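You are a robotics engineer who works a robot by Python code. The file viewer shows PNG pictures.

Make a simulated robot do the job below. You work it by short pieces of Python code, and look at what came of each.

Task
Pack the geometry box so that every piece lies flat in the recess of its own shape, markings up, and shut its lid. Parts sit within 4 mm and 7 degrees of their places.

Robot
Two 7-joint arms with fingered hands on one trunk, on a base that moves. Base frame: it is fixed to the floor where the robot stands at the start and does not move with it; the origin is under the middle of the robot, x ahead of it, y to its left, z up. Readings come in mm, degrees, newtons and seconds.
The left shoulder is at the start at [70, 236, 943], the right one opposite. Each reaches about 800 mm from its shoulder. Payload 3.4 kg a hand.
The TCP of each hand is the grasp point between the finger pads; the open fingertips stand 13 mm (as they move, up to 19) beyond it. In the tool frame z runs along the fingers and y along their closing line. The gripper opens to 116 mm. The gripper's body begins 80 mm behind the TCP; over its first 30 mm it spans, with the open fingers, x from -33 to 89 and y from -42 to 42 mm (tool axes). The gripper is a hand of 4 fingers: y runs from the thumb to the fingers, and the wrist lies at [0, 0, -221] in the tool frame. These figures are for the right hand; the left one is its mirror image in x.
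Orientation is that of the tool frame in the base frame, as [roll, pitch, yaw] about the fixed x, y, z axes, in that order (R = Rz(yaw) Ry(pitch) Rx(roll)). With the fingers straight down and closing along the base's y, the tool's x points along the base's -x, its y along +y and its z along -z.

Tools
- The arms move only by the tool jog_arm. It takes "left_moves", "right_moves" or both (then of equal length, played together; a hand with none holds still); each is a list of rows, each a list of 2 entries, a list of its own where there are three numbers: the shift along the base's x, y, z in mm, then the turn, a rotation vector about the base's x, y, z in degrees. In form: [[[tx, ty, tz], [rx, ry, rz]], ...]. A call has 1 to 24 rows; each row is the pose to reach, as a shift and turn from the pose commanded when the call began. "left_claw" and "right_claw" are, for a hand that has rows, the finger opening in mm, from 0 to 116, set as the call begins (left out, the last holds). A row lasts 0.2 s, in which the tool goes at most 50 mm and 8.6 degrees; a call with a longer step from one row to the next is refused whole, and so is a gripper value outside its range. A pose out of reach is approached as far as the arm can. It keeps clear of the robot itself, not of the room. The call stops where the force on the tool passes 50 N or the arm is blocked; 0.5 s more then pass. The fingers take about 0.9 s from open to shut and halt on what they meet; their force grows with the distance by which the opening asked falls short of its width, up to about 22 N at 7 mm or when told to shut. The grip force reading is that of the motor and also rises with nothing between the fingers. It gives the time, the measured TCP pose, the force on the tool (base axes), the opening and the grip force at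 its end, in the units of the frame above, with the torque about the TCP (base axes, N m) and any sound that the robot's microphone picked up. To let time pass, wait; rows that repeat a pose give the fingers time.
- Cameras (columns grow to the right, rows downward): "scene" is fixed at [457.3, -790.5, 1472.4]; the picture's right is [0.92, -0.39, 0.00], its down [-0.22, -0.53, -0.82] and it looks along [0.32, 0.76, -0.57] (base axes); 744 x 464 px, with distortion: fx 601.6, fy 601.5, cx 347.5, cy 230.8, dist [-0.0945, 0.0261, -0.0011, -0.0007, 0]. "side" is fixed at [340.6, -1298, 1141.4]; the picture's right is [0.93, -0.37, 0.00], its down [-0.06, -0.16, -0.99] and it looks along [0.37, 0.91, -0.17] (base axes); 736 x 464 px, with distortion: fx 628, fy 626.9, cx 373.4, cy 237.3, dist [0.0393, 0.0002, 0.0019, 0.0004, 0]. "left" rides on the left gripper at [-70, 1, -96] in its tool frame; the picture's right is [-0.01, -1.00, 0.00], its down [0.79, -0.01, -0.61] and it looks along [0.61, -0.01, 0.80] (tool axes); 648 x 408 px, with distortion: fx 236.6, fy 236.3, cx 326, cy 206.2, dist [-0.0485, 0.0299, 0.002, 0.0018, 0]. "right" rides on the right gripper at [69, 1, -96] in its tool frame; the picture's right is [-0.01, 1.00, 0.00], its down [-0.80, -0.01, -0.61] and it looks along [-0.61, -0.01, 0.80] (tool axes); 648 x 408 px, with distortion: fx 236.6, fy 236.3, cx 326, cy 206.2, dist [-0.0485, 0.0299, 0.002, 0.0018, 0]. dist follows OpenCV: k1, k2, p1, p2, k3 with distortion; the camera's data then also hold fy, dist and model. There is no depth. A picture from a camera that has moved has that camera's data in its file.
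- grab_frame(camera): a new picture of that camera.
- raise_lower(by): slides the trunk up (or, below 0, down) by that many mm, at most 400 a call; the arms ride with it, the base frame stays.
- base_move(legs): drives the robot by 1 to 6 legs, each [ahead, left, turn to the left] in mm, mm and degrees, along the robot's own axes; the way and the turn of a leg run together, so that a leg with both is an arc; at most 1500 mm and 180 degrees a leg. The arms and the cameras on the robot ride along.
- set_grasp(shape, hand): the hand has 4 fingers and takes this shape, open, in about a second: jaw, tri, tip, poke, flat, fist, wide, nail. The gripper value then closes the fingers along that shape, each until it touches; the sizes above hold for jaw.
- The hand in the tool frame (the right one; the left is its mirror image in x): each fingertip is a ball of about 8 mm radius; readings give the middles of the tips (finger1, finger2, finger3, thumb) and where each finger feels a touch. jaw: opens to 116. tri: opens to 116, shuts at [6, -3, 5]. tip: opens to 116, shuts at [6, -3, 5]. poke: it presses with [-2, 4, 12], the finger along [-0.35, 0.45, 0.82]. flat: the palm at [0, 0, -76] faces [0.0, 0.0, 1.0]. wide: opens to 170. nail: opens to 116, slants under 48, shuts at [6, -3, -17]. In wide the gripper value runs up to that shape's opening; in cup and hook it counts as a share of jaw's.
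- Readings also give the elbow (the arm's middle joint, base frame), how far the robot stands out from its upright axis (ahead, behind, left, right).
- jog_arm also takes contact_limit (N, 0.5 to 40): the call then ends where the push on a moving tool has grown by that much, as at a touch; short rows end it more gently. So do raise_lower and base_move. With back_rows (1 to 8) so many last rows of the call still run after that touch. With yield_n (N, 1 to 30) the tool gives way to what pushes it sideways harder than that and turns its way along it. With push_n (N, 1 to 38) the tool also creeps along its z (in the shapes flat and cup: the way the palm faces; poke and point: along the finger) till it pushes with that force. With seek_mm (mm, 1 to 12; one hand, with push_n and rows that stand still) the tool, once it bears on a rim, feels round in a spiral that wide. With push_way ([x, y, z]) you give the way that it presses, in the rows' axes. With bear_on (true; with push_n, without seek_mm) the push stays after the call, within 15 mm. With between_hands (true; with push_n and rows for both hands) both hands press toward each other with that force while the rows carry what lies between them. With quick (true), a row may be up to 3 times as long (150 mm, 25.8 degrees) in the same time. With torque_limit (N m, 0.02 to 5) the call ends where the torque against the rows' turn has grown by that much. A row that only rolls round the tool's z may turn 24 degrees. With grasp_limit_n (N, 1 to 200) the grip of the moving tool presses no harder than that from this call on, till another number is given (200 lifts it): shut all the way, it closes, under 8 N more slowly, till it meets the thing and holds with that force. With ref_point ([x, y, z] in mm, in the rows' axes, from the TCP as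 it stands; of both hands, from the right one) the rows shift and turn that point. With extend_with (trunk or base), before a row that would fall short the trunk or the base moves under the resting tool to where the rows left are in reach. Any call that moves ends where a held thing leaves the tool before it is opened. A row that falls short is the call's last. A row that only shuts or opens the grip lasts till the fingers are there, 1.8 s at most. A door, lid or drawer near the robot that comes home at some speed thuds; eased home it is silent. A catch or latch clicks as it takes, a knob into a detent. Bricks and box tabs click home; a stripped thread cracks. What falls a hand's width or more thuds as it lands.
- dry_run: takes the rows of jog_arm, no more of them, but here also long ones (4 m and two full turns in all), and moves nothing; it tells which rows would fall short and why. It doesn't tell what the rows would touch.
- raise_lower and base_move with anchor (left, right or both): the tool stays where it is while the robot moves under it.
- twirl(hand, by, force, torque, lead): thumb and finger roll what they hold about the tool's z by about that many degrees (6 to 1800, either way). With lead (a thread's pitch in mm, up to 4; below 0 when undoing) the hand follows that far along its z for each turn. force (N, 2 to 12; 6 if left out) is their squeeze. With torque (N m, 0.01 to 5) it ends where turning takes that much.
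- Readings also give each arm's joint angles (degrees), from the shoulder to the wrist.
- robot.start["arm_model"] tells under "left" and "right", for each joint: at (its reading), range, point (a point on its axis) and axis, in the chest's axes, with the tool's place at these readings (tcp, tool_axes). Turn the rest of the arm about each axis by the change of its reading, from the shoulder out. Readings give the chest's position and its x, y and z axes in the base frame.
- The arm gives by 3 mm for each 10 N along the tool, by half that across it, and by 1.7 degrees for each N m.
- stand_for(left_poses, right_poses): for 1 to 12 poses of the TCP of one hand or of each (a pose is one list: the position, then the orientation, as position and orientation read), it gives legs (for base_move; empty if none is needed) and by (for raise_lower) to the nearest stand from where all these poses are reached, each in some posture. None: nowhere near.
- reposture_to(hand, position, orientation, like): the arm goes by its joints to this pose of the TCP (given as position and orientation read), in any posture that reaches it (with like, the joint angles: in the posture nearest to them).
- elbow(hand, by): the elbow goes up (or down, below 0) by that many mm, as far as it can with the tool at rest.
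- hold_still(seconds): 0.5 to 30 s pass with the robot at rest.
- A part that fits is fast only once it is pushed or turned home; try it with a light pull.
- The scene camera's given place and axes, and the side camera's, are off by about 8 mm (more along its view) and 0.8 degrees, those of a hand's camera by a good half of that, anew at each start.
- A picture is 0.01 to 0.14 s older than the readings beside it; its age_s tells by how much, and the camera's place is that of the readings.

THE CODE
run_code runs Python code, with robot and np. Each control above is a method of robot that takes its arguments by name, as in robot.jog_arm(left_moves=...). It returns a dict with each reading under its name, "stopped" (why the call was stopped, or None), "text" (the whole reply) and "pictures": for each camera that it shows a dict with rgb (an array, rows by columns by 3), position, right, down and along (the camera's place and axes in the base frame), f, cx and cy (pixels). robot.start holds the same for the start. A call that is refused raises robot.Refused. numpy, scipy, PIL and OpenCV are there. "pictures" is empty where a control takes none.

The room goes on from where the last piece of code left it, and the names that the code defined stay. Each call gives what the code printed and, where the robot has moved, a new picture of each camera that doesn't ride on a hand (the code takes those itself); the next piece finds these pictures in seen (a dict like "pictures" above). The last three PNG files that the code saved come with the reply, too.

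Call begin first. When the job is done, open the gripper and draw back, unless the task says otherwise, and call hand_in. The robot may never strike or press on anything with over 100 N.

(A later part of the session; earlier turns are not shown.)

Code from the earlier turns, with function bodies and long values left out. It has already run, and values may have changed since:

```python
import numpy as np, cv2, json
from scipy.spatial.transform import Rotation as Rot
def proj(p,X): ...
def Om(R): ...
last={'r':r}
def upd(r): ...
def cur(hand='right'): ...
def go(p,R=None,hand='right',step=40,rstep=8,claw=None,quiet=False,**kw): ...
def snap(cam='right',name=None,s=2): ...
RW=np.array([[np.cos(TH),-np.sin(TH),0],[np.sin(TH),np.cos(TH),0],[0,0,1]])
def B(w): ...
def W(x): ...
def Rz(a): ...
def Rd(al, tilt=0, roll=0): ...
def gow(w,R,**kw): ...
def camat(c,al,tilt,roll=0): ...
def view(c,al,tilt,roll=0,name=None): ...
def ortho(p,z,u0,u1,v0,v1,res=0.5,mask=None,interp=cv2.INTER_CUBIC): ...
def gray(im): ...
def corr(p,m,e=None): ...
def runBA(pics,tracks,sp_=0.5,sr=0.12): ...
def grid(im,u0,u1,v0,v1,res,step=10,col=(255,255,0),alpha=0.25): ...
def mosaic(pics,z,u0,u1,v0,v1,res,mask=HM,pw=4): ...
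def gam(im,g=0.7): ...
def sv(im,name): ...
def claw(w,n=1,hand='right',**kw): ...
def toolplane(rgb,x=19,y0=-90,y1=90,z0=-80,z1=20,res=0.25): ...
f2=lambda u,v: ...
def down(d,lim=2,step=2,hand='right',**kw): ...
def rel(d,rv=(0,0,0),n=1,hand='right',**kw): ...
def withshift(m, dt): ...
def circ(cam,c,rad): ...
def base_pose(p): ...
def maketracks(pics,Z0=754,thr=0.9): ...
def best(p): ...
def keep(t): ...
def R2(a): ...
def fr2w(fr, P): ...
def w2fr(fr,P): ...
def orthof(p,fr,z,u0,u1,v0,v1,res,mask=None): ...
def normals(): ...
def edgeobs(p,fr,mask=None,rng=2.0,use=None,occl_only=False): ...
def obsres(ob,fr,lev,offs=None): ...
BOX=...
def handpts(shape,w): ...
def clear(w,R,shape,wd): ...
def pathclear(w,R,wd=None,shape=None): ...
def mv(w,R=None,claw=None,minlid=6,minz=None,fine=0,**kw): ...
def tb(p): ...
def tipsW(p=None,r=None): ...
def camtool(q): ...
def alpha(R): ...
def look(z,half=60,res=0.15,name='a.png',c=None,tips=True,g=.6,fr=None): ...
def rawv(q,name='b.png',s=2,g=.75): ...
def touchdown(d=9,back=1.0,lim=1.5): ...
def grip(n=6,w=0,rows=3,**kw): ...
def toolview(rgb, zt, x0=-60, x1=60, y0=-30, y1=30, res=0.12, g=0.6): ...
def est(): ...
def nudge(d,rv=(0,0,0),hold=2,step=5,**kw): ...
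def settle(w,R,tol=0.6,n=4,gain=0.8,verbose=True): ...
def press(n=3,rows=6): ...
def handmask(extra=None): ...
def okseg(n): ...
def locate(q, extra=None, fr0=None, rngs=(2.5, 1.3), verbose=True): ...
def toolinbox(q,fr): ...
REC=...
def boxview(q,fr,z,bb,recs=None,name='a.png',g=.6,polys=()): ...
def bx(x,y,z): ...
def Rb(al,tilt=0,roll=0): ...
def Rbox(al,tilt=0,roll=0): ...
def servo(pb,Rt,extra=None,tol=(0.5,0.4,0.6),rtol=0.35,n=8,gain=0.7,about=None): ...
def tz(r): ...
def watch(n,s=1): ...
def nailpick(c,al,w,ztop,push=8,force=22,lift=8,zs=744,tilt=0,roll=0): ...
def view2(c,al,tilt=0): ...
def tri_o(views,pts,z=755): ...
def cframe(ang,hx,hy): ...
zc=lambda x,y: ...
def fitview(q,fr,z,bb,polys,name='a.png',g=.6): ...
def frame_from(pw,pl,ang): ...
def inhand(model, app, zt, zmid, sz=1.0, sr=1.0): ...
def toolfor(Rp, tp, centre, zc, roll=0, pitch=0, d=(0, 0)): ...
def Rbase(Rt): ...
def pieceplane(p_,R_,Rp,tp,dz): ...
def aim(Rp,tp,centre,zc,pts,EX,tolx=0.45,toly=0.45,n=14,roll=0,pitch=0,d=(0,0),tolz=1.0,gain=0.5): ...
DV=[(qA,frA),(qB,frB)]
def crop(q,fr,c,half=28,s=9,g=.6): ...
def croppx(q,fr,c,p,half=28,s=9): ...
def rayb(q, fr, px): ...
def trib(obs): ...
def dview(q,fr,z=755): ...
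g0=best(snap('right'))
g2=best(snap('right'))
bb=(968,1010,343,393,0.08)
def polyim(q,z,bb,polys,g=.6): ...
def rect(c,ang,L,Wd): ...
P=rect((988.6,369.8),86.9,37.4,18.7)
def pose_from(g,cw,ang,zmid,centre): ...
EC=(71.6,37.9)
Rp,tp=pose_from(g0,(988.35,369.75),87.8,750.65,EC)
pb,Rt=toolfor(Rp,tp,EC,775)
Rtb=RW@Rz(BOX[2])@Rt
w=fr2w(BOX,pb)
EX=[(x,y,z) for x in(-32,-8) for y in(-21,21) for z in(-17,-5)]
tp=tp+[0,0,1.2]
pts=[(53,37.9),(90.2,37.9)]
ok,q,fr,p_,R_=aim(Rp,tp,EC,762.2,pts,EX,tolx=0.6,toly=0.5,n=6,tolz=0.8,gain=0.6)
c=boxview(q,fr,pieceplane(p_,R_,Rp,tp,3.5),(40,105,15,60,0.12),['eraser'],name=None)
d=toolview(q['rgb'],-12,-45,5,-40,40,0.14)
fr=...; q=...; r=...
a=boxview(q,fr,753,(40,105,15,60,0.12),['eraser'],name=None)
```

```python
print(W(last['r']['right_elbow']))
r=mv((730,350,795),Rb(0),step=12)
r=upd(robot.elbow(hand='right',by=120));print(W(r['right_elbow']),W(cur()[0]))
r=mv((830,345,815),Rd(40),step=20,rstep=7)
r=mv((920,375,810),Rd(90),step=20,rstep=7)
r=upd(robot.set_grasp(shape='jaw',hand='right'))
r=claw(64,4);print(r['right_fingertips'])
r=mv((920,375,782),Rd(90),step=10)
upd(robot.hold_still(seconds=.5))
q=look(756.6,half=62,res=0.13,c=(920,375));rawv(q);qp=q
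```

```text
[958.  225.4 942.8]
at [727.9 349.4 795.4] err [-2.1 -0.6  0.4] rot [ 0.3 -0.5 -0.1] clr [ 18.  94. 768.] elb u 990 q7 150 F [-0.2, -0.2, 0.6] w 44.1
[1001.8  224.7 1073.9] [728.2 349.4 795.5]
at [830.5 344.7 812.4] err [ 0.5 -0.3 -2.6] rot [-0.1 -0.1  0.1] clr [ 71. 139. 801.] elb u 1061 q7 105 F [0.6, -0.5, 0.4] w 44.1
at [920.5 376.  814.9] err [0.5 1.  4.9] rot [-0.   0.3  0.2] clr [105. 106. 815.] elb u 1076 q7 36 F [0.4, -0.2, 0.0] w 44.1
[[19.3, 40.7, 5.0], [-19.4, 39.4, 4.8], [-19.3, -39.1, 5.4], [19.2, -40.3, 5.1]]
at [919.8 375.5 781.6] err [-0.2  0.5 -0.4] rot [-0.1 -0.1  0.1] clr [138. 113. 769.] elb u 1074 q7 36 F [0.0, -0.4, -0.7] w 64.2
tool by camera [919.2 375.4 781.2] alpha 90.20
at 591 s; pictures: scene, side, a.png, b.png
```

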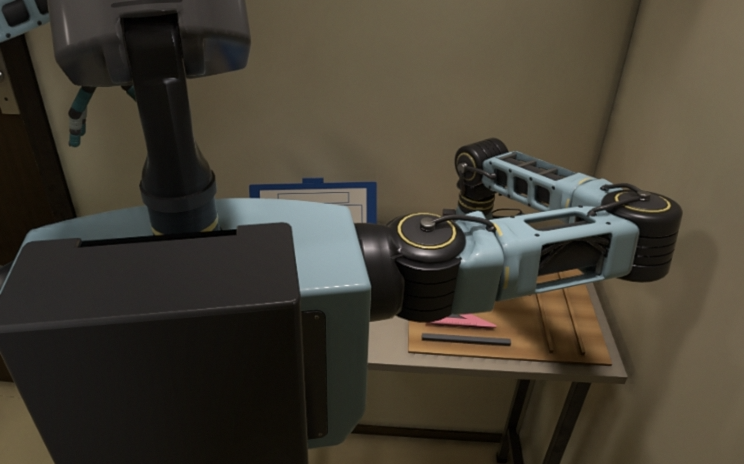

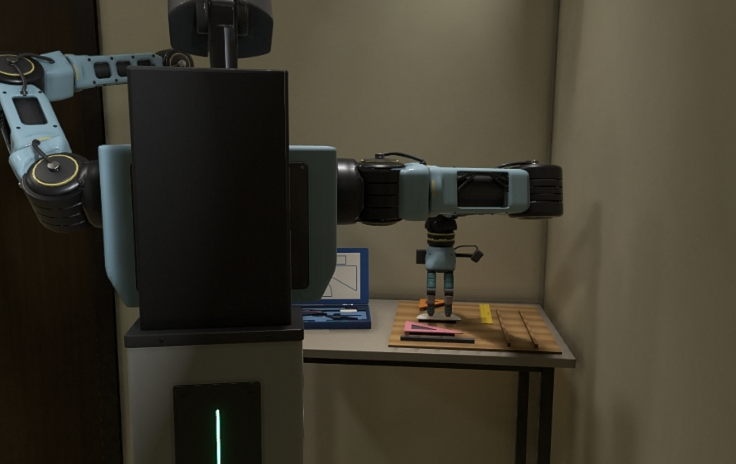

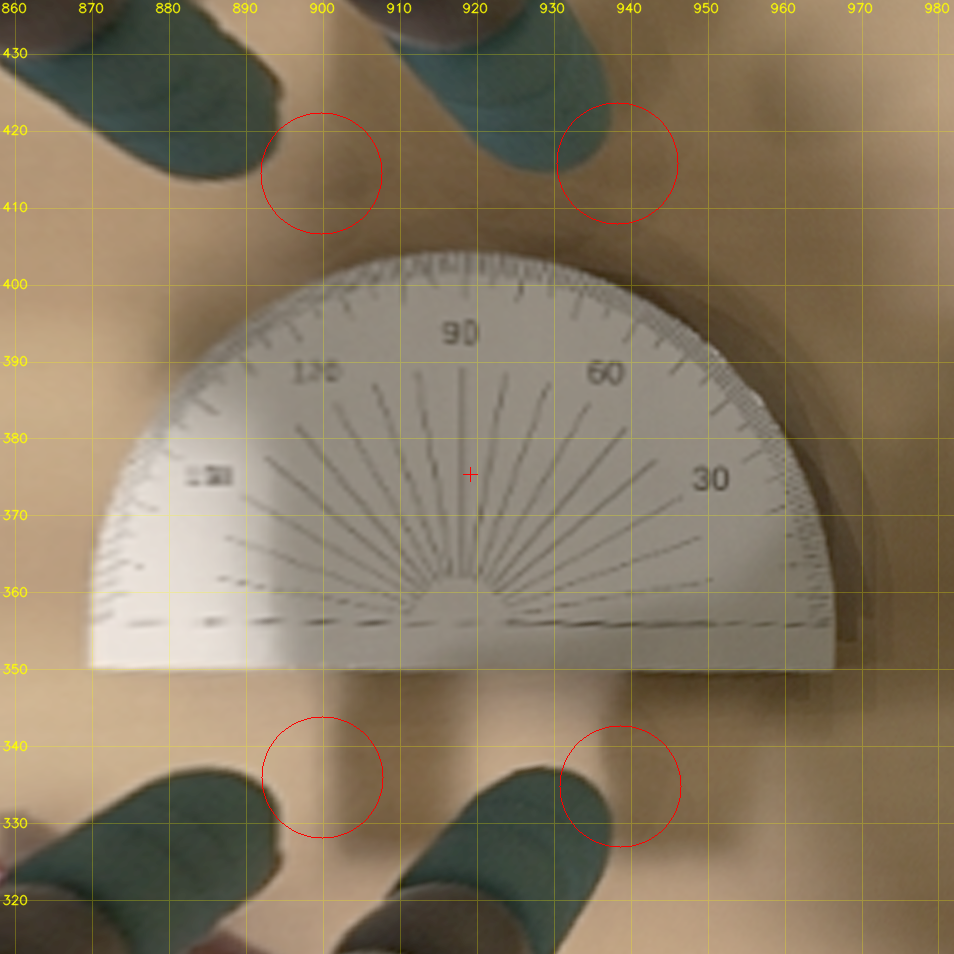

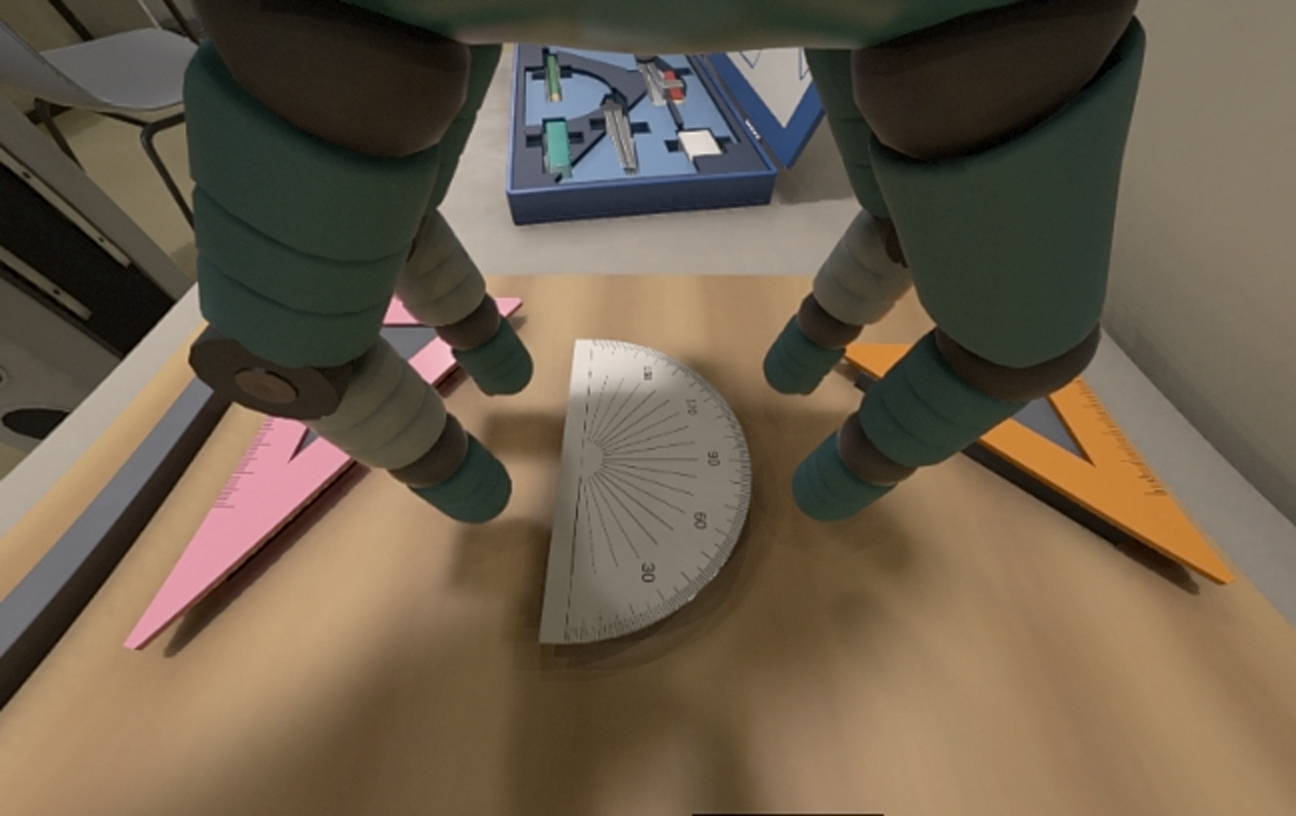

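```python
r=mv((960,375,780),Rd(90),step=10);upd(robot.hold_still(seconds=.5));t,R,q2=est()
r=mv((880,375,780),Rd(90),step=12);upd(robot.hold_still(seconds=.5));t,R,q3=est()
bb=(900,975,345,410,0.15)
sv(np.vstack([np.hstack([polyim(q,z,bb,[]) for q in (q2,q3)]) for z in (756.6,758.0)]),'a.png')
def cropw(q,w,half=20,s=10,g=.6):
    px=proj(q,B(w)[None])[0];x0,y0=int(px[0])-half*2,int(px[1])-half
    return cv2.resize(gam(q['rgb'][max(y0,0):y0+2*half,max(x0,0):x0+4*half][::-1,::-1],g),None,fx=s,fy=s,interpolation=cv2.INTER_CUBIC)
sv(cropw(q2,np.array([966,360,755.])),'b.png')
```

```text
at [959.7 374.1 777.2] err [-0.3 -0.9 -2.8] rot [ 0.3  0.3 -0.3] clr [137. 105. 767.] elb u 1080 q7 30 F [0.6, -0.3, 0.0] w 64.2
at [879.3 373.5 780.5] err [-0.7 -1.5  0.5] rot [ 0.   0.2 -0.2] clr [ 99. 104. 764.] elb u 1068 q7 44 F [0.2, 0.5, -0.6] w 64.2
at 595 s; pictures: scene, side, a.png, b.png
```

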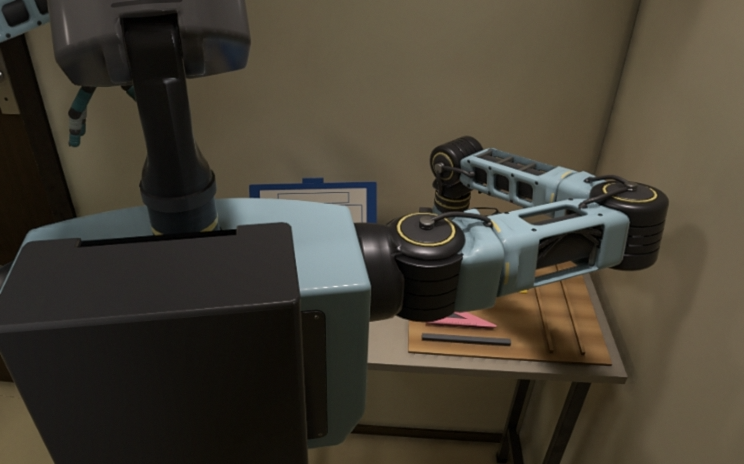

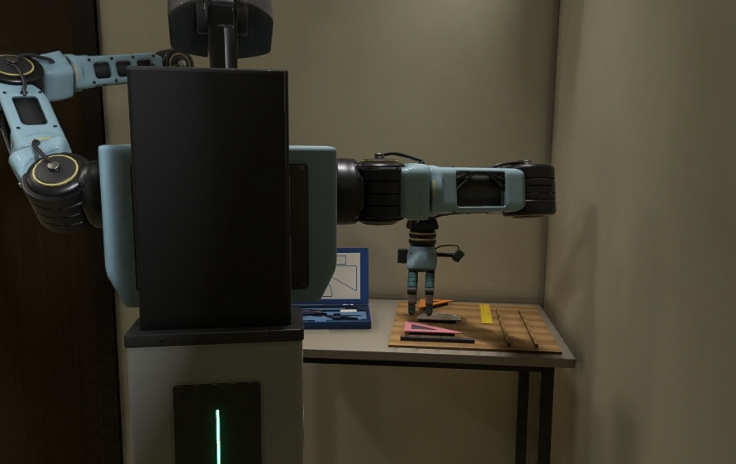

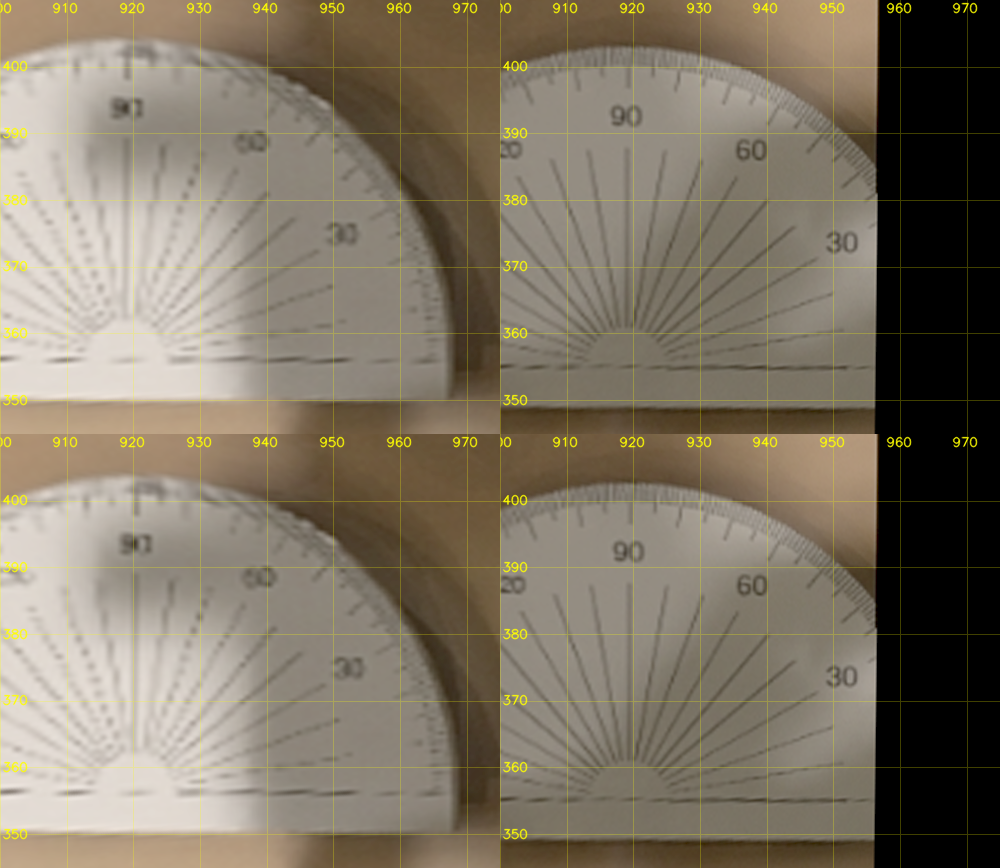

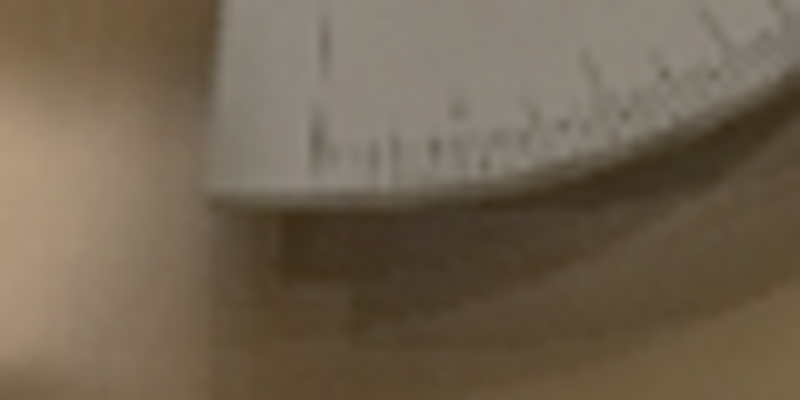

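```python
r=mv((918.8,375.3,774),Rd(90),step=10,claw=60)
t,R,q=settle((918.8,375.3,769),Rd(90),tol=0.6,n=4)
r=down(9,1.8,0.8);print(r.get('right_touch'),r['right_fingertips'])
q=look(756.6,half=62,res=0.13,c=(920,375))
```

```text
at [919.3 376.1 775.4] err [0.5 0.8 1.4] rot [-0.  -0.   0.2] clr [ 99. 114. 761.] elb u 1074 q7 36 F [0.2, 0.3, 0.2] w 59.6
  settle [919.3 376.2 775.3] e [-0.5 -0.9 -6.3] er [ 0.1 -0.  -0.2]
  settle [918.8 375.2 769.9] e [-0.   0.1 -0.9] er [ 0.1  0.1 -0.2]
  settle [917.7 376.5 768.1] e [ 1.1 -1.2  0.9] er [-0.3 -0.   0.2]
  settle [919.7 375.1 768.6] e [-0.9  0.2  0.4] er [ 0.2 -0.   0.3]
  settle [919.5 374.9 770.2] e [-0.7  0.4 -1.2] er [-0.3  0.4 -0.2]
down: None [919.1 375.7 761.1] F [0.1, 0.2, 0.2] T [0.0, 0.0, -0.02] w 59.6
None [[18.6, 38.5, 4.0], [-18.4, 37.8, 3.9], [-18.4, -37.2, 4.9], [19.2, -38.6, 5.6]]
tool by camera [919.  376.1 761.3] alpha 90.19
at 603 s; pictures: scene, side, a.png
```

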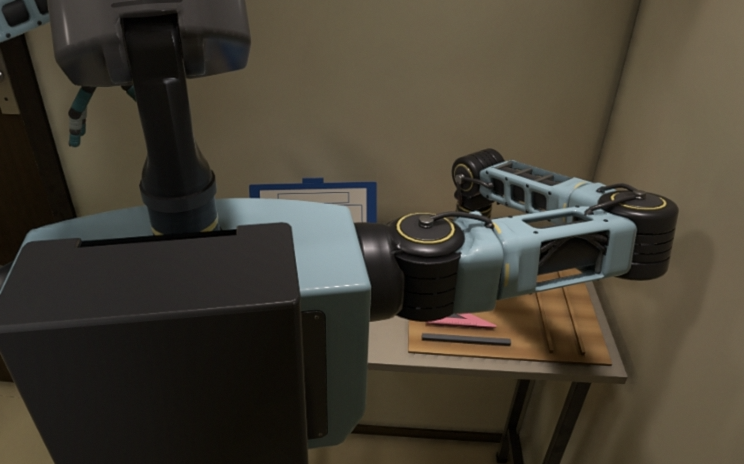

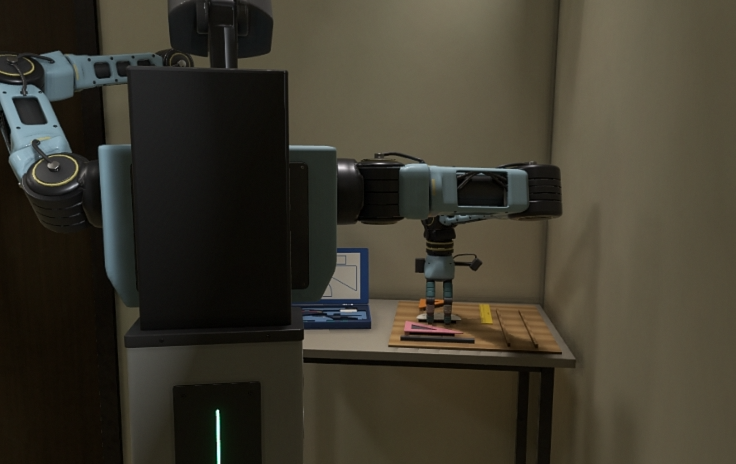

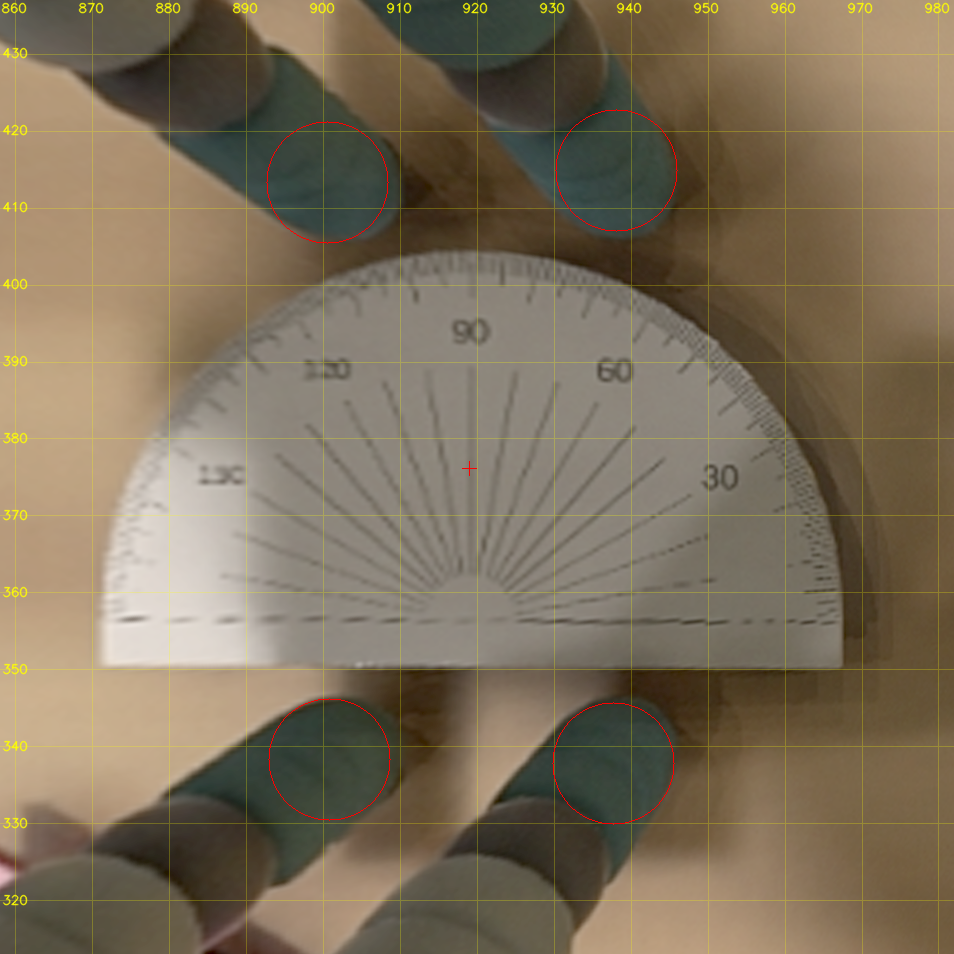

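```python
for k in range(4):
    r=down(0.7,1.5,0.7);t,R,q=est();print(t,r.get('right_touch'))
    if r.get('right_touch') or r['stopped']: break
```

```text
down: None [919.  375.5 761. ] F [0.3, 0.0, -0.6] T [-0.02, 0.01, -0.02] w 59.6
[918.3 375.9 760.4] None
down: None [918.9 375.4 760.8] F [0.3, 0.1, -0.7] T [-0.01, 0.0, -0.03] w 59.6
[918.2 375.9 760.2] None
down: None [918.9 375.4 760.8] F [-0.4, 0.1, -0.4] T [0.0, -0.01, -0.01] w 59.6
[918.2 375.9 760.2] None
down: None [917.5 374.7 759.5] F [0.3, -0.4, -0.1] T [-0.06, 0.02, 0.03] w 59.6
[917.6 375.4 759.8] [None, [-22.7, 41.2, 12.8], None, None]
at 605 s; pictures: scene, side
```

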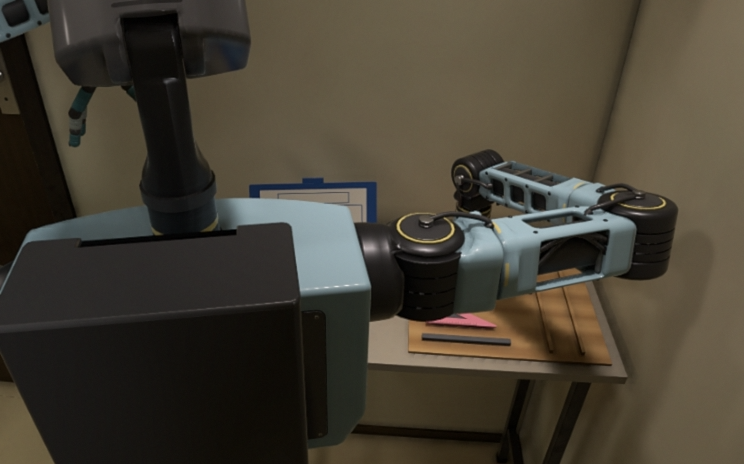

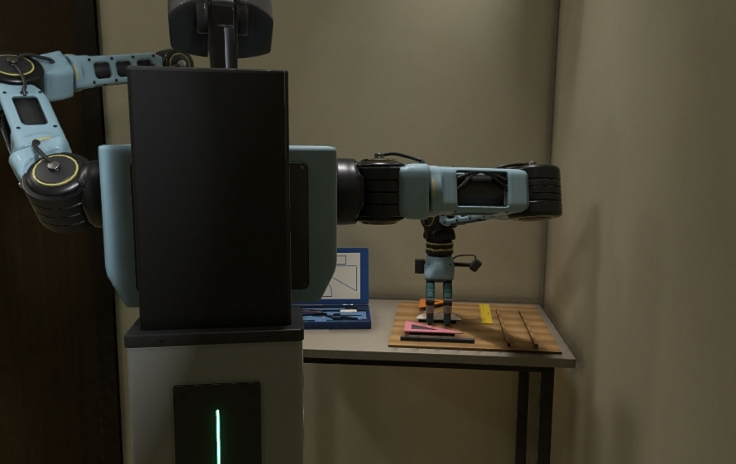

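```python
for k in range(5):
    t,R,q=est();tm=(t+W(cur()[0]))/2;e=np.array([918.9,375.4,760.4])-tm;er=W(Rot.from_matrix(Rd(90)@R.T).as_rotvec(degrees=True));print(tm,e,er)
    if abs(e[2])<0.3 and np.abs(e[:2]).max()<0.9 and np.abs(er[:2]).max()<0.3: break
    r=nudge(e*.7,er*.7)
r=grip(4,0,5)
g0=best(snap('right'));tg,Rg=camtool(g0);print('tool',tg,alpha(Rg))
r=rel((0,0,7),n=2)
g1=best(snap('right'))
watch(3)
g2=best(snap('right'))
sv(np.vstack([toolview(g['rgb'],tg[2]-756.6,-60,60,-32,32,0.14) for g in (g0,g2)]),'a.png');rawv(g2)
```

```text
[917.6 375.1 759.6] [1.3 0.3 0.8] [-0.2  0.3 -0.2]
[920.1 375.5 760. ] [-1.2 -0.1  0.4] [-0.1 -0.2 -0.3]
[919.5 375.5 760.4] [-0.6 -0.1  0. ] [-0.1  0.3  0.3]
grip None w 46.3 g 3.4 F [0.4, 0.4, 0.4] [919.8 375.2 761. ] 
 tips [[19.3, 31.7, 5.1], [-19.8, 31.7, 4.8], [-18.9, -31.0, 5.0], [18.3, -31.0, 5.8]] 
 touch [[18.7, 26.1, 5.0], [-19.4, 26.4, 5.1], [-16.1, -26.1, 6.1], [15.6, -24.0, 4.9]]
tool [918.9 376.  760.1] 89.7268350839165
rel: None [918.9 374.4 766.8] F [0.0, -0.2, 0.2] w 46.3 g 4.0 [[19.0, 26.2, 4.8], [-18.8, 25.2, 4.5], [-15.6, -26.6, 5.0], [16.0, -24.7, 4.9]]
  t 609.8 w 46.3 g 4.0 Fz -0.21 z 766.8 [(26.2, 4.6), (24.9, 5.9), (-26.1, 5.3), (-25.2, 5.1)]
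  t 610.8 w 46.3 g 4.3 Fz -0.25 z 766.8 [(25.8, 5.4), (25.4, 5.6), (-25.9, 5.3), (-25.6, 5.0)]
  t 611.8 w 46.3 g 3.8 Fz -0.01 z 766.8 [(25.9, 5.0), (25.2, 5.4), (-26.0, 5.2), (-24.6, 5.6)]
at 612 s; pictures: scene, side, a.png, b.png
```

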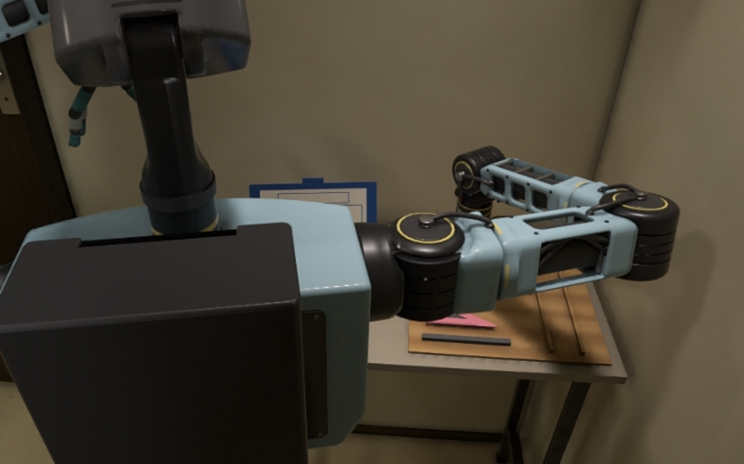

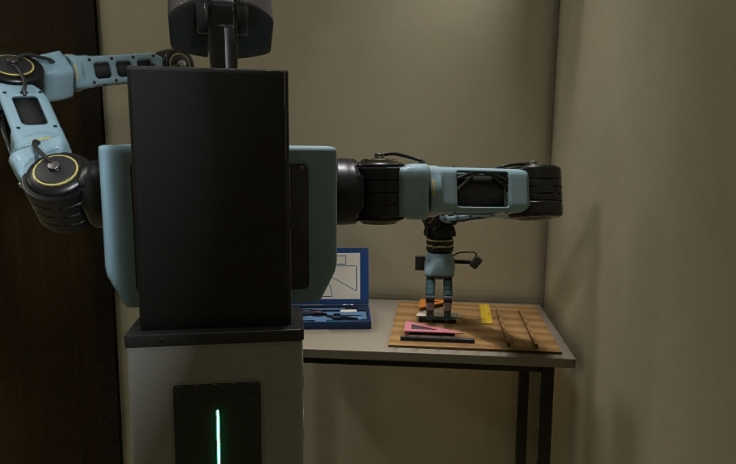

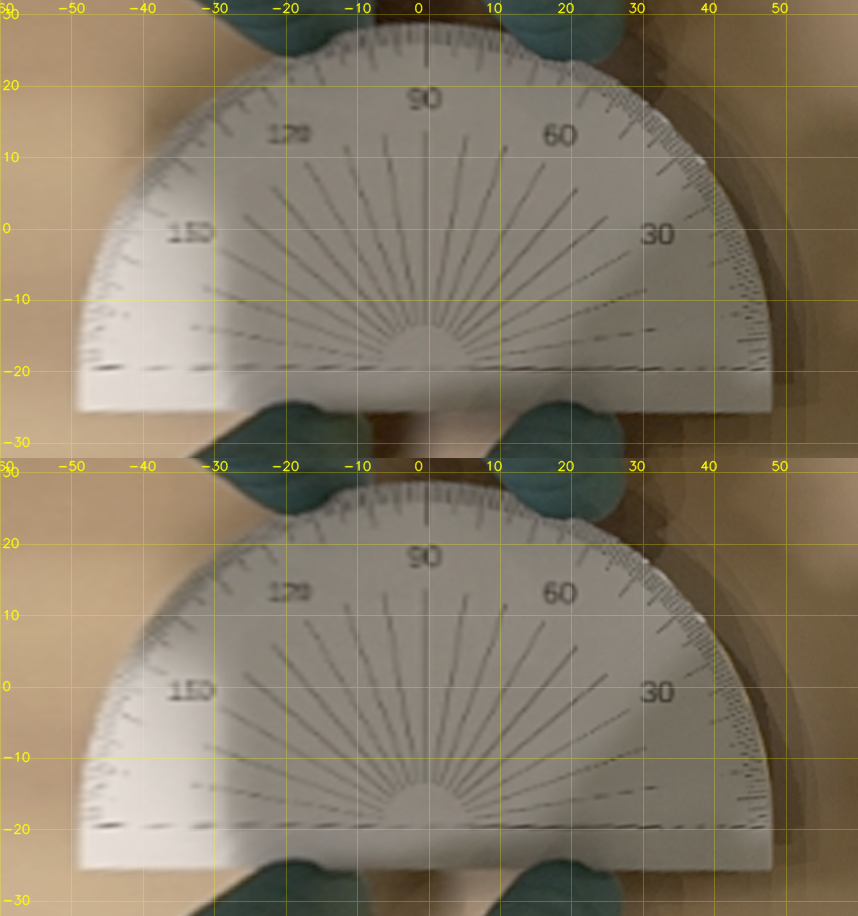

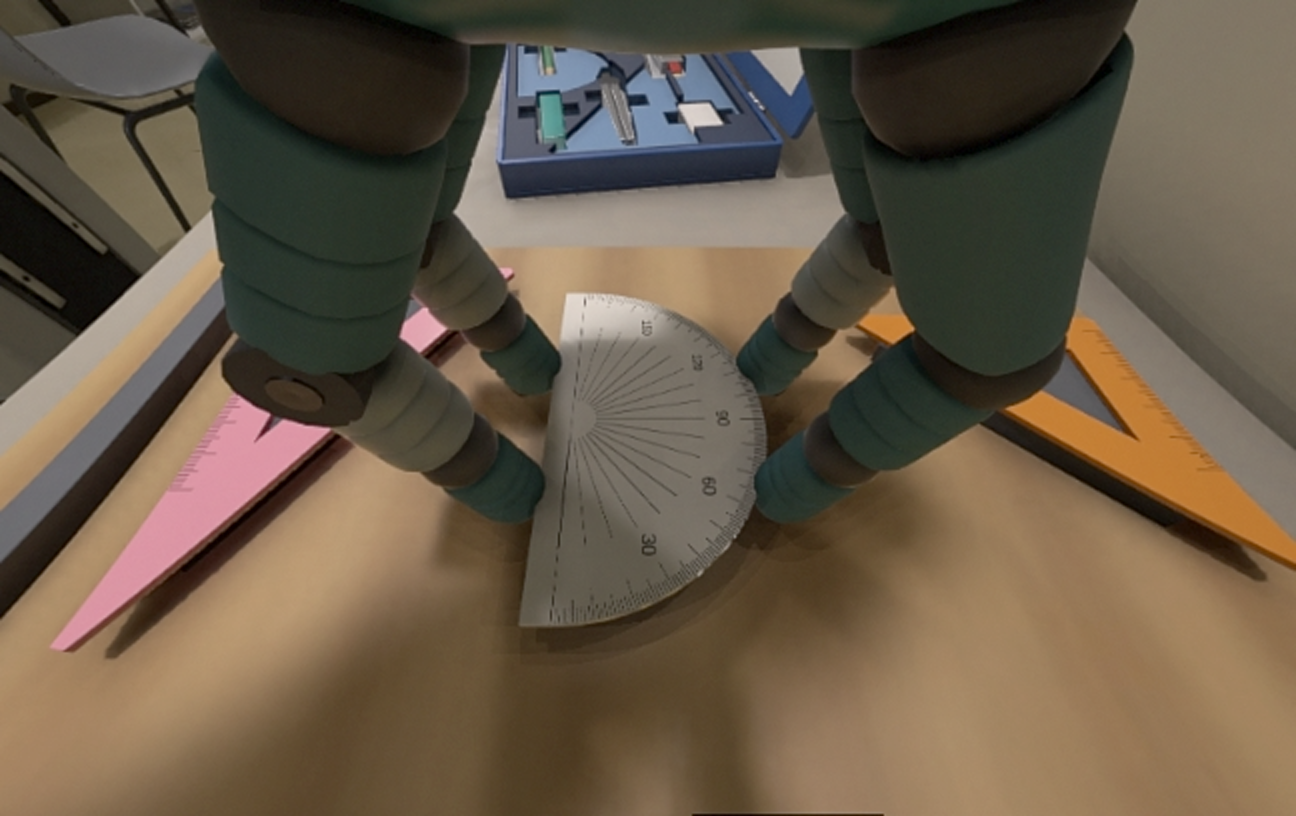

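```python
a=boxview(*DV[3],757.5,(-66,50,-70,5,0.115),['prot'],name=None);b=boxview(*DV[3],754.1,(-66,50,-70,5,0.115),['prot'],name=None)
sv(a,'a.png');sv(b,'b.png');print(np.round(REC['prot'],1).tolist())
```

```text
[[-57.3, -59.1], [41.0, -59.1], [41.0, -52.0], [40.6, -45.6], [39.3, -39.3], [37.3, -33.2], [34.4, -27.4], [30.8, -22.0], [26.6, -17.2], [21.8, -13.0], [16.4, -9.4], [10.6, -6.5], [4.5, -4.5], [-1.8, -3.2], [-8.2, -2.8], [-14.6, -3.2], [-20.9, -4.5], [-27.0, -6.5], [-32.8, -9.4], [-38.2, -13.0], [-43.0, -17.2], [-47.2, -22.0], [-50.8, -27.4], [-53.7, -33.2], [-55.7, -39.3], [-57.0, -45.6], [-57.4, -52.0]]
at 612 s; pictures: a.png, b.png
```

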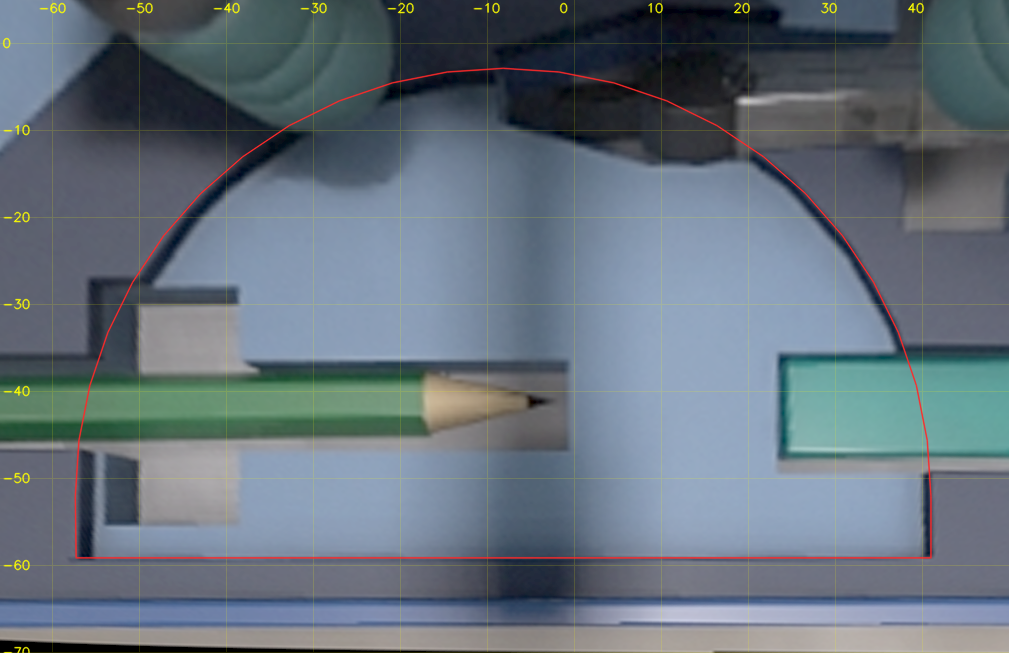

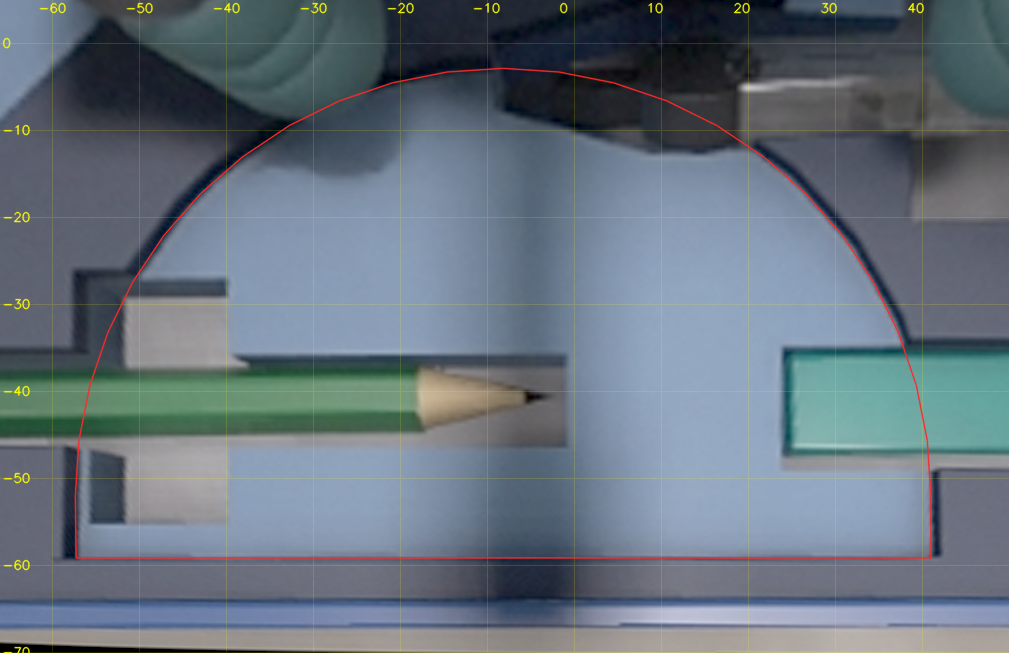

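```python
PC=(-8.15,-31.1)
model=[(-56.4,-58.15,1),(40.1,-58.15,1),(-8.15,-4.05,1)]
app=[(-49.05,-25.45),(48.05,-25.7),(-0.4,28.85)]
Rp,tp=inhand(model,app,3.5,4.3,sz=1.0,sr=0.3)
PP=np.array([(-56.4,-58.15),(40.1,-58.15)]+[(-8.15+48.25*np.cos(a),-52.3+48.25*np.sin(a)) for a in np.linspace(0,np.pi,13)])
EX=[tuple(Rp@np.r_[(p-PC)*1.05+PC,z]+tp) for p in PP for z in(-1,1)]
pb,Rt=toolfor(Rp,tp,PC,778);print(pb)
Rtb=RW@Rz(BOX[2])@Rt
r=mv((915,372,792),Rd(90),step=8)
w=fr2w(BOX,pb)
r=mv((w[0]+60,w[1]+5,795),Rtb,step=15,rstep=4)
r=mv(w,Rtb,step=10)
print(tz(r))
ok,q,fr,p_,R_=aim(Rp,tp,PC,775,[(-56,-58),(40,-58),(-8,-4)],EX,tolx=0.8,toly=0.8,n=3)
sv(np.vstack([toolview(g['rgb'],3.5,-60,60,-32,32,0.14) for g in (g2,q)]),'a.png');rawv(q)
boxview(q,fr,pieceplane(p_,R_,Rp,tp,1),(-66,50,-70,5,0.115),['prot'],name='c.png');
```

```text
piece in tool [8.19, 32.69, -3.96, 0.01, 0.01, -0.14] res px [0.0, -0.0, -0.0, 0.0, 0.0, -0.1]
[ -8.1 -32.7 782. ]
at [915.6 372.8 790.7] err [ 0.6  0.8 -1.3] rot [-0.1  0.1  0.2] clr [136. 118. 754.] elb u 1077 q7 37 F [0.4, 0.5, -0.2] w 46.3
at [702.2 329.3 795.6] err [-2.2  0.1  0.6] rot [-0.1 -0.  -0.2] clr [ 61. 119. 778.] elb u 990 q7 70 F [-0.7, 1.4, -0.5] w 46.3
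at [646.1 322.  782.6] err [ 1.6 -2.2  0.6] rot [ 0.2 -0.2  0.3] clr [ 60. 161. 769.] elb u 944 q7 77 F [-0.6, -0.3, -0.2] w 46.3
[(25.5, 4.2), (24.5, 5.7), (-25.9, 4.0), (-25.6, 5.4)]
  box seen at [647.62, 356.71, 8.28] n 27 inl 27 e [-0.12, -0.05, 0.03] sd [0.23, 0.28, 0.08]
  aim [[-1.46, 0.77, -3.33], [-1.46, 0.51, -3.52], [-1.32, 0.64, -3.56]] Fz -0.2 False
  aim [[0.51, -1.31, 0.29], [0.51, -1.47, 0.29], [0.6, -1.39, 0.04]] Fz 0.0 False
  aim [[1.19, -1.17, 0.6], [1.19, -0.53, 0.72], [0.83, -0.84, 0.94]] Fz -0.5 False
  aim [[0.05, -0.74, 0.36], [0.05, -0.85, 0.37], [0.11, -0.79, 0.31]] Fz -1.4 False
at 621 s; pictures: scene, side, a.png, b.png, c.png
```

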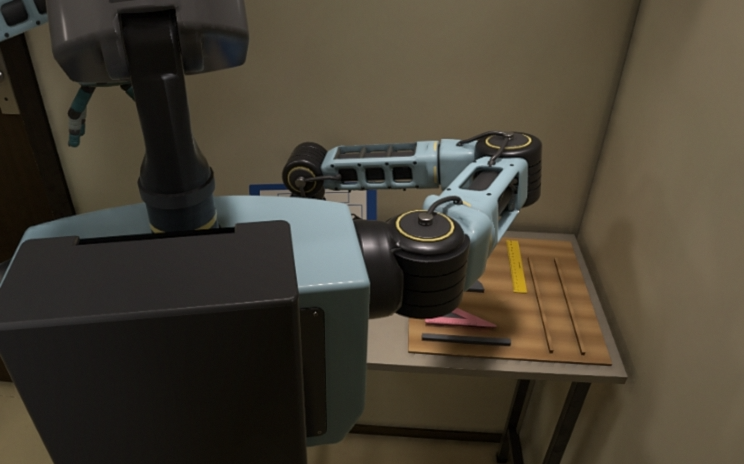

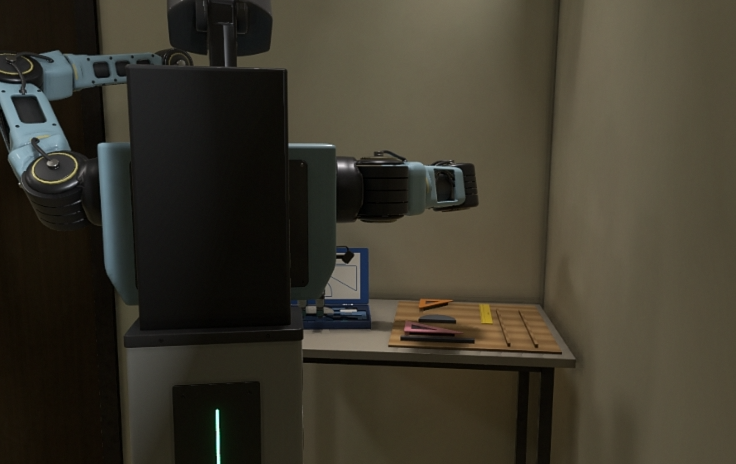

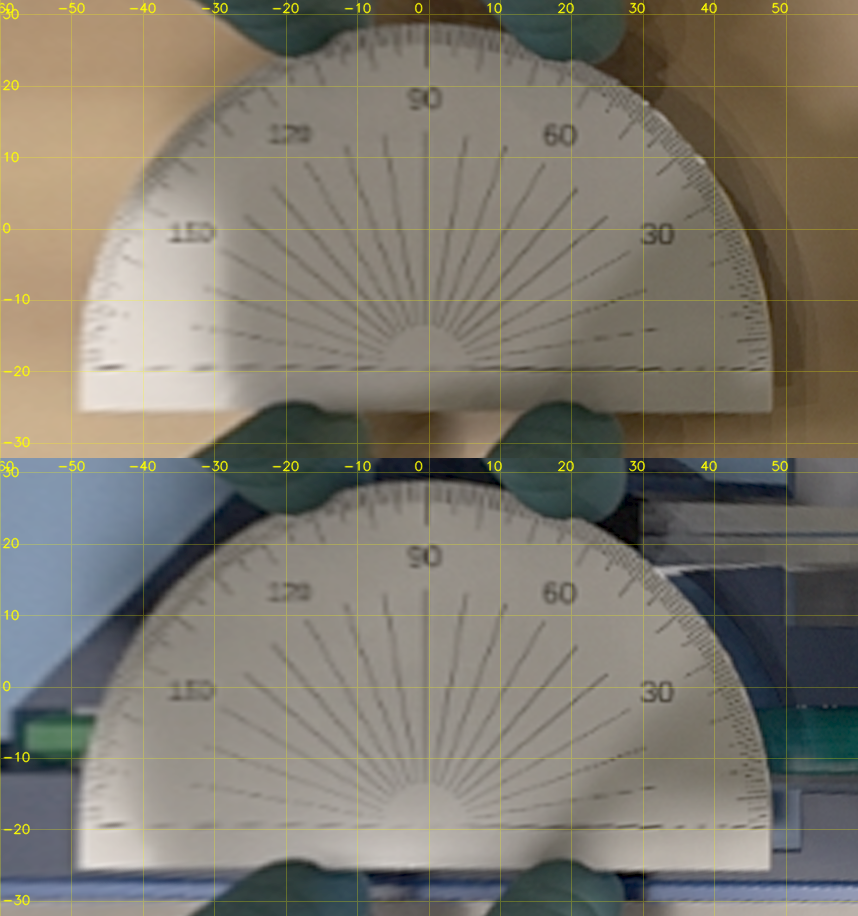

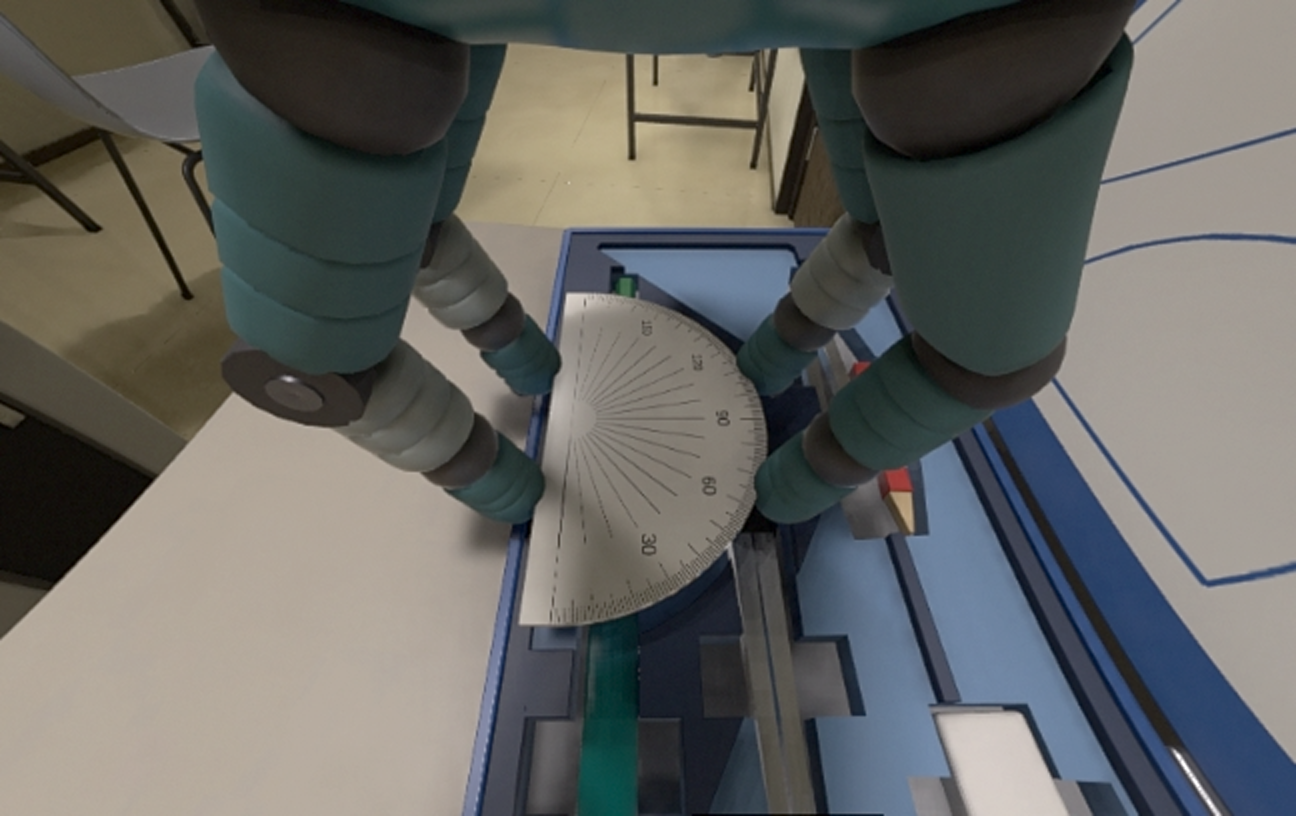

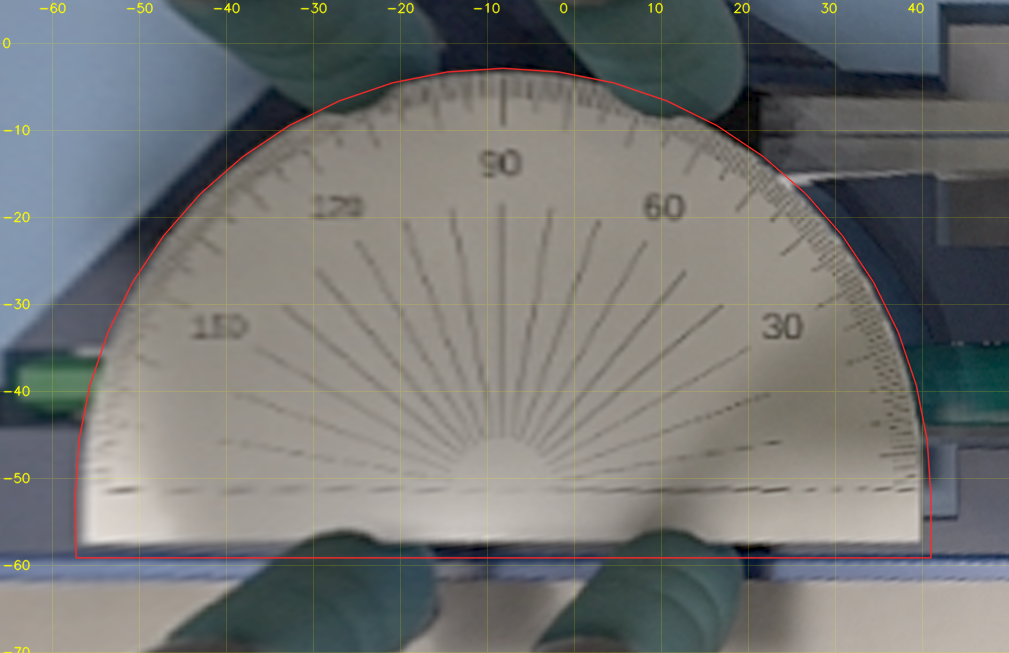

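```python
ok,q,fr,p_,R_=aim(Rp,tp,PC,770.0,[(-56,-58),(40,-58),(-8,-4)],EX,tolx=0.4,toly=0.4,n=16,tolz=0.6,gain=0.55)
print(tz(last['r']),p_)
c=boxview(q,fr,pieceplane(p_,R_,Rp,tp,1),(-66,50,-70,5,0.16),['prot'],name=None)
if ok:
    r=claw(64,3,grasp_limit_n=200);print(r['right_ft_force'],r.get('right_touch'),r['right_gripper_width'])
    r=rel((0,0,10),n=2)
    t,R,q=est();q,fr=locate(q,[tuple(np.array(x)+[0,0,24]) for x in EX])
a=boxview(q,fr,756.2,(-66,50,-70,5,0.16),['prot'],name=None);sv(np.vstack([c,a]),'a.png');rawv(q)
```

```text
box seen at [647.88, 356.43, 8.26] n 30 inl 30 e [0.09, -0.04, 0.08] sd [0.42, 0.25, 0.13]
  aim [[0.03, -0.71, -4.69], [0.03, -0.85, -4.64], [0.1, -0.78, -4.72]] Fz -1.4 False
  aim [[1.31, -0.08, -0.54], [1.31, 0.04, -0.55], [1.24, -0.02, -0.56]] Fz 0.4 False
  aim [[0.34, -0.75, 0.09], [0.34, -0.61, 0.12], [0.26, -0.68, 0.1]] Fz 0.0 False
  aim [[0.43, 0.65, -0.94], [0.43, 0.71, -0.98], [0.39, 0.68, -0.95]] Fz 0.2 False
  aim [[-0.56, 0.81, -0.41], [-0.56, 0.81, -0.35], [-0.56, 0.81, -0.34]] Fz 0.0 False
  aim [[-0.62, 0.8, -0.43], [-0.62, 0.79, -0.37], [-0.61, 0.8, -0.36]] Fz 0.0 False
  aim [[-0.67, -0.11, -0.76], [-0.67, -0.11, -0.65], [-0.68, -0.11, -0.69]] Fz 0.3 False
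  aim [[0.36, 0.26, -0.61], [0.36, 0.26, -0.54], [0.36, 0.26, -0.59]] Fz 0.8 True
[(25.2, 4.8), (25.1, 4.4), (-26.3, 5.2), (-24.7, 5.5)] [ -8.5 -33.  774.5]
[-0.1, -0.4, -0.7] None 64.1
rel: None [644.2 322.3 784.7] F [-1.3, 0.0, -0.4] w 64.1 g 0.0 
  box seen at [647.96, 356.92, 8.23] n 34 inl 32 e [-0.01, -0.1, 0.07] sd [0.34, 0.46, 0.08]
at 628 s; pictures: scene, side, a.png, b.png
```

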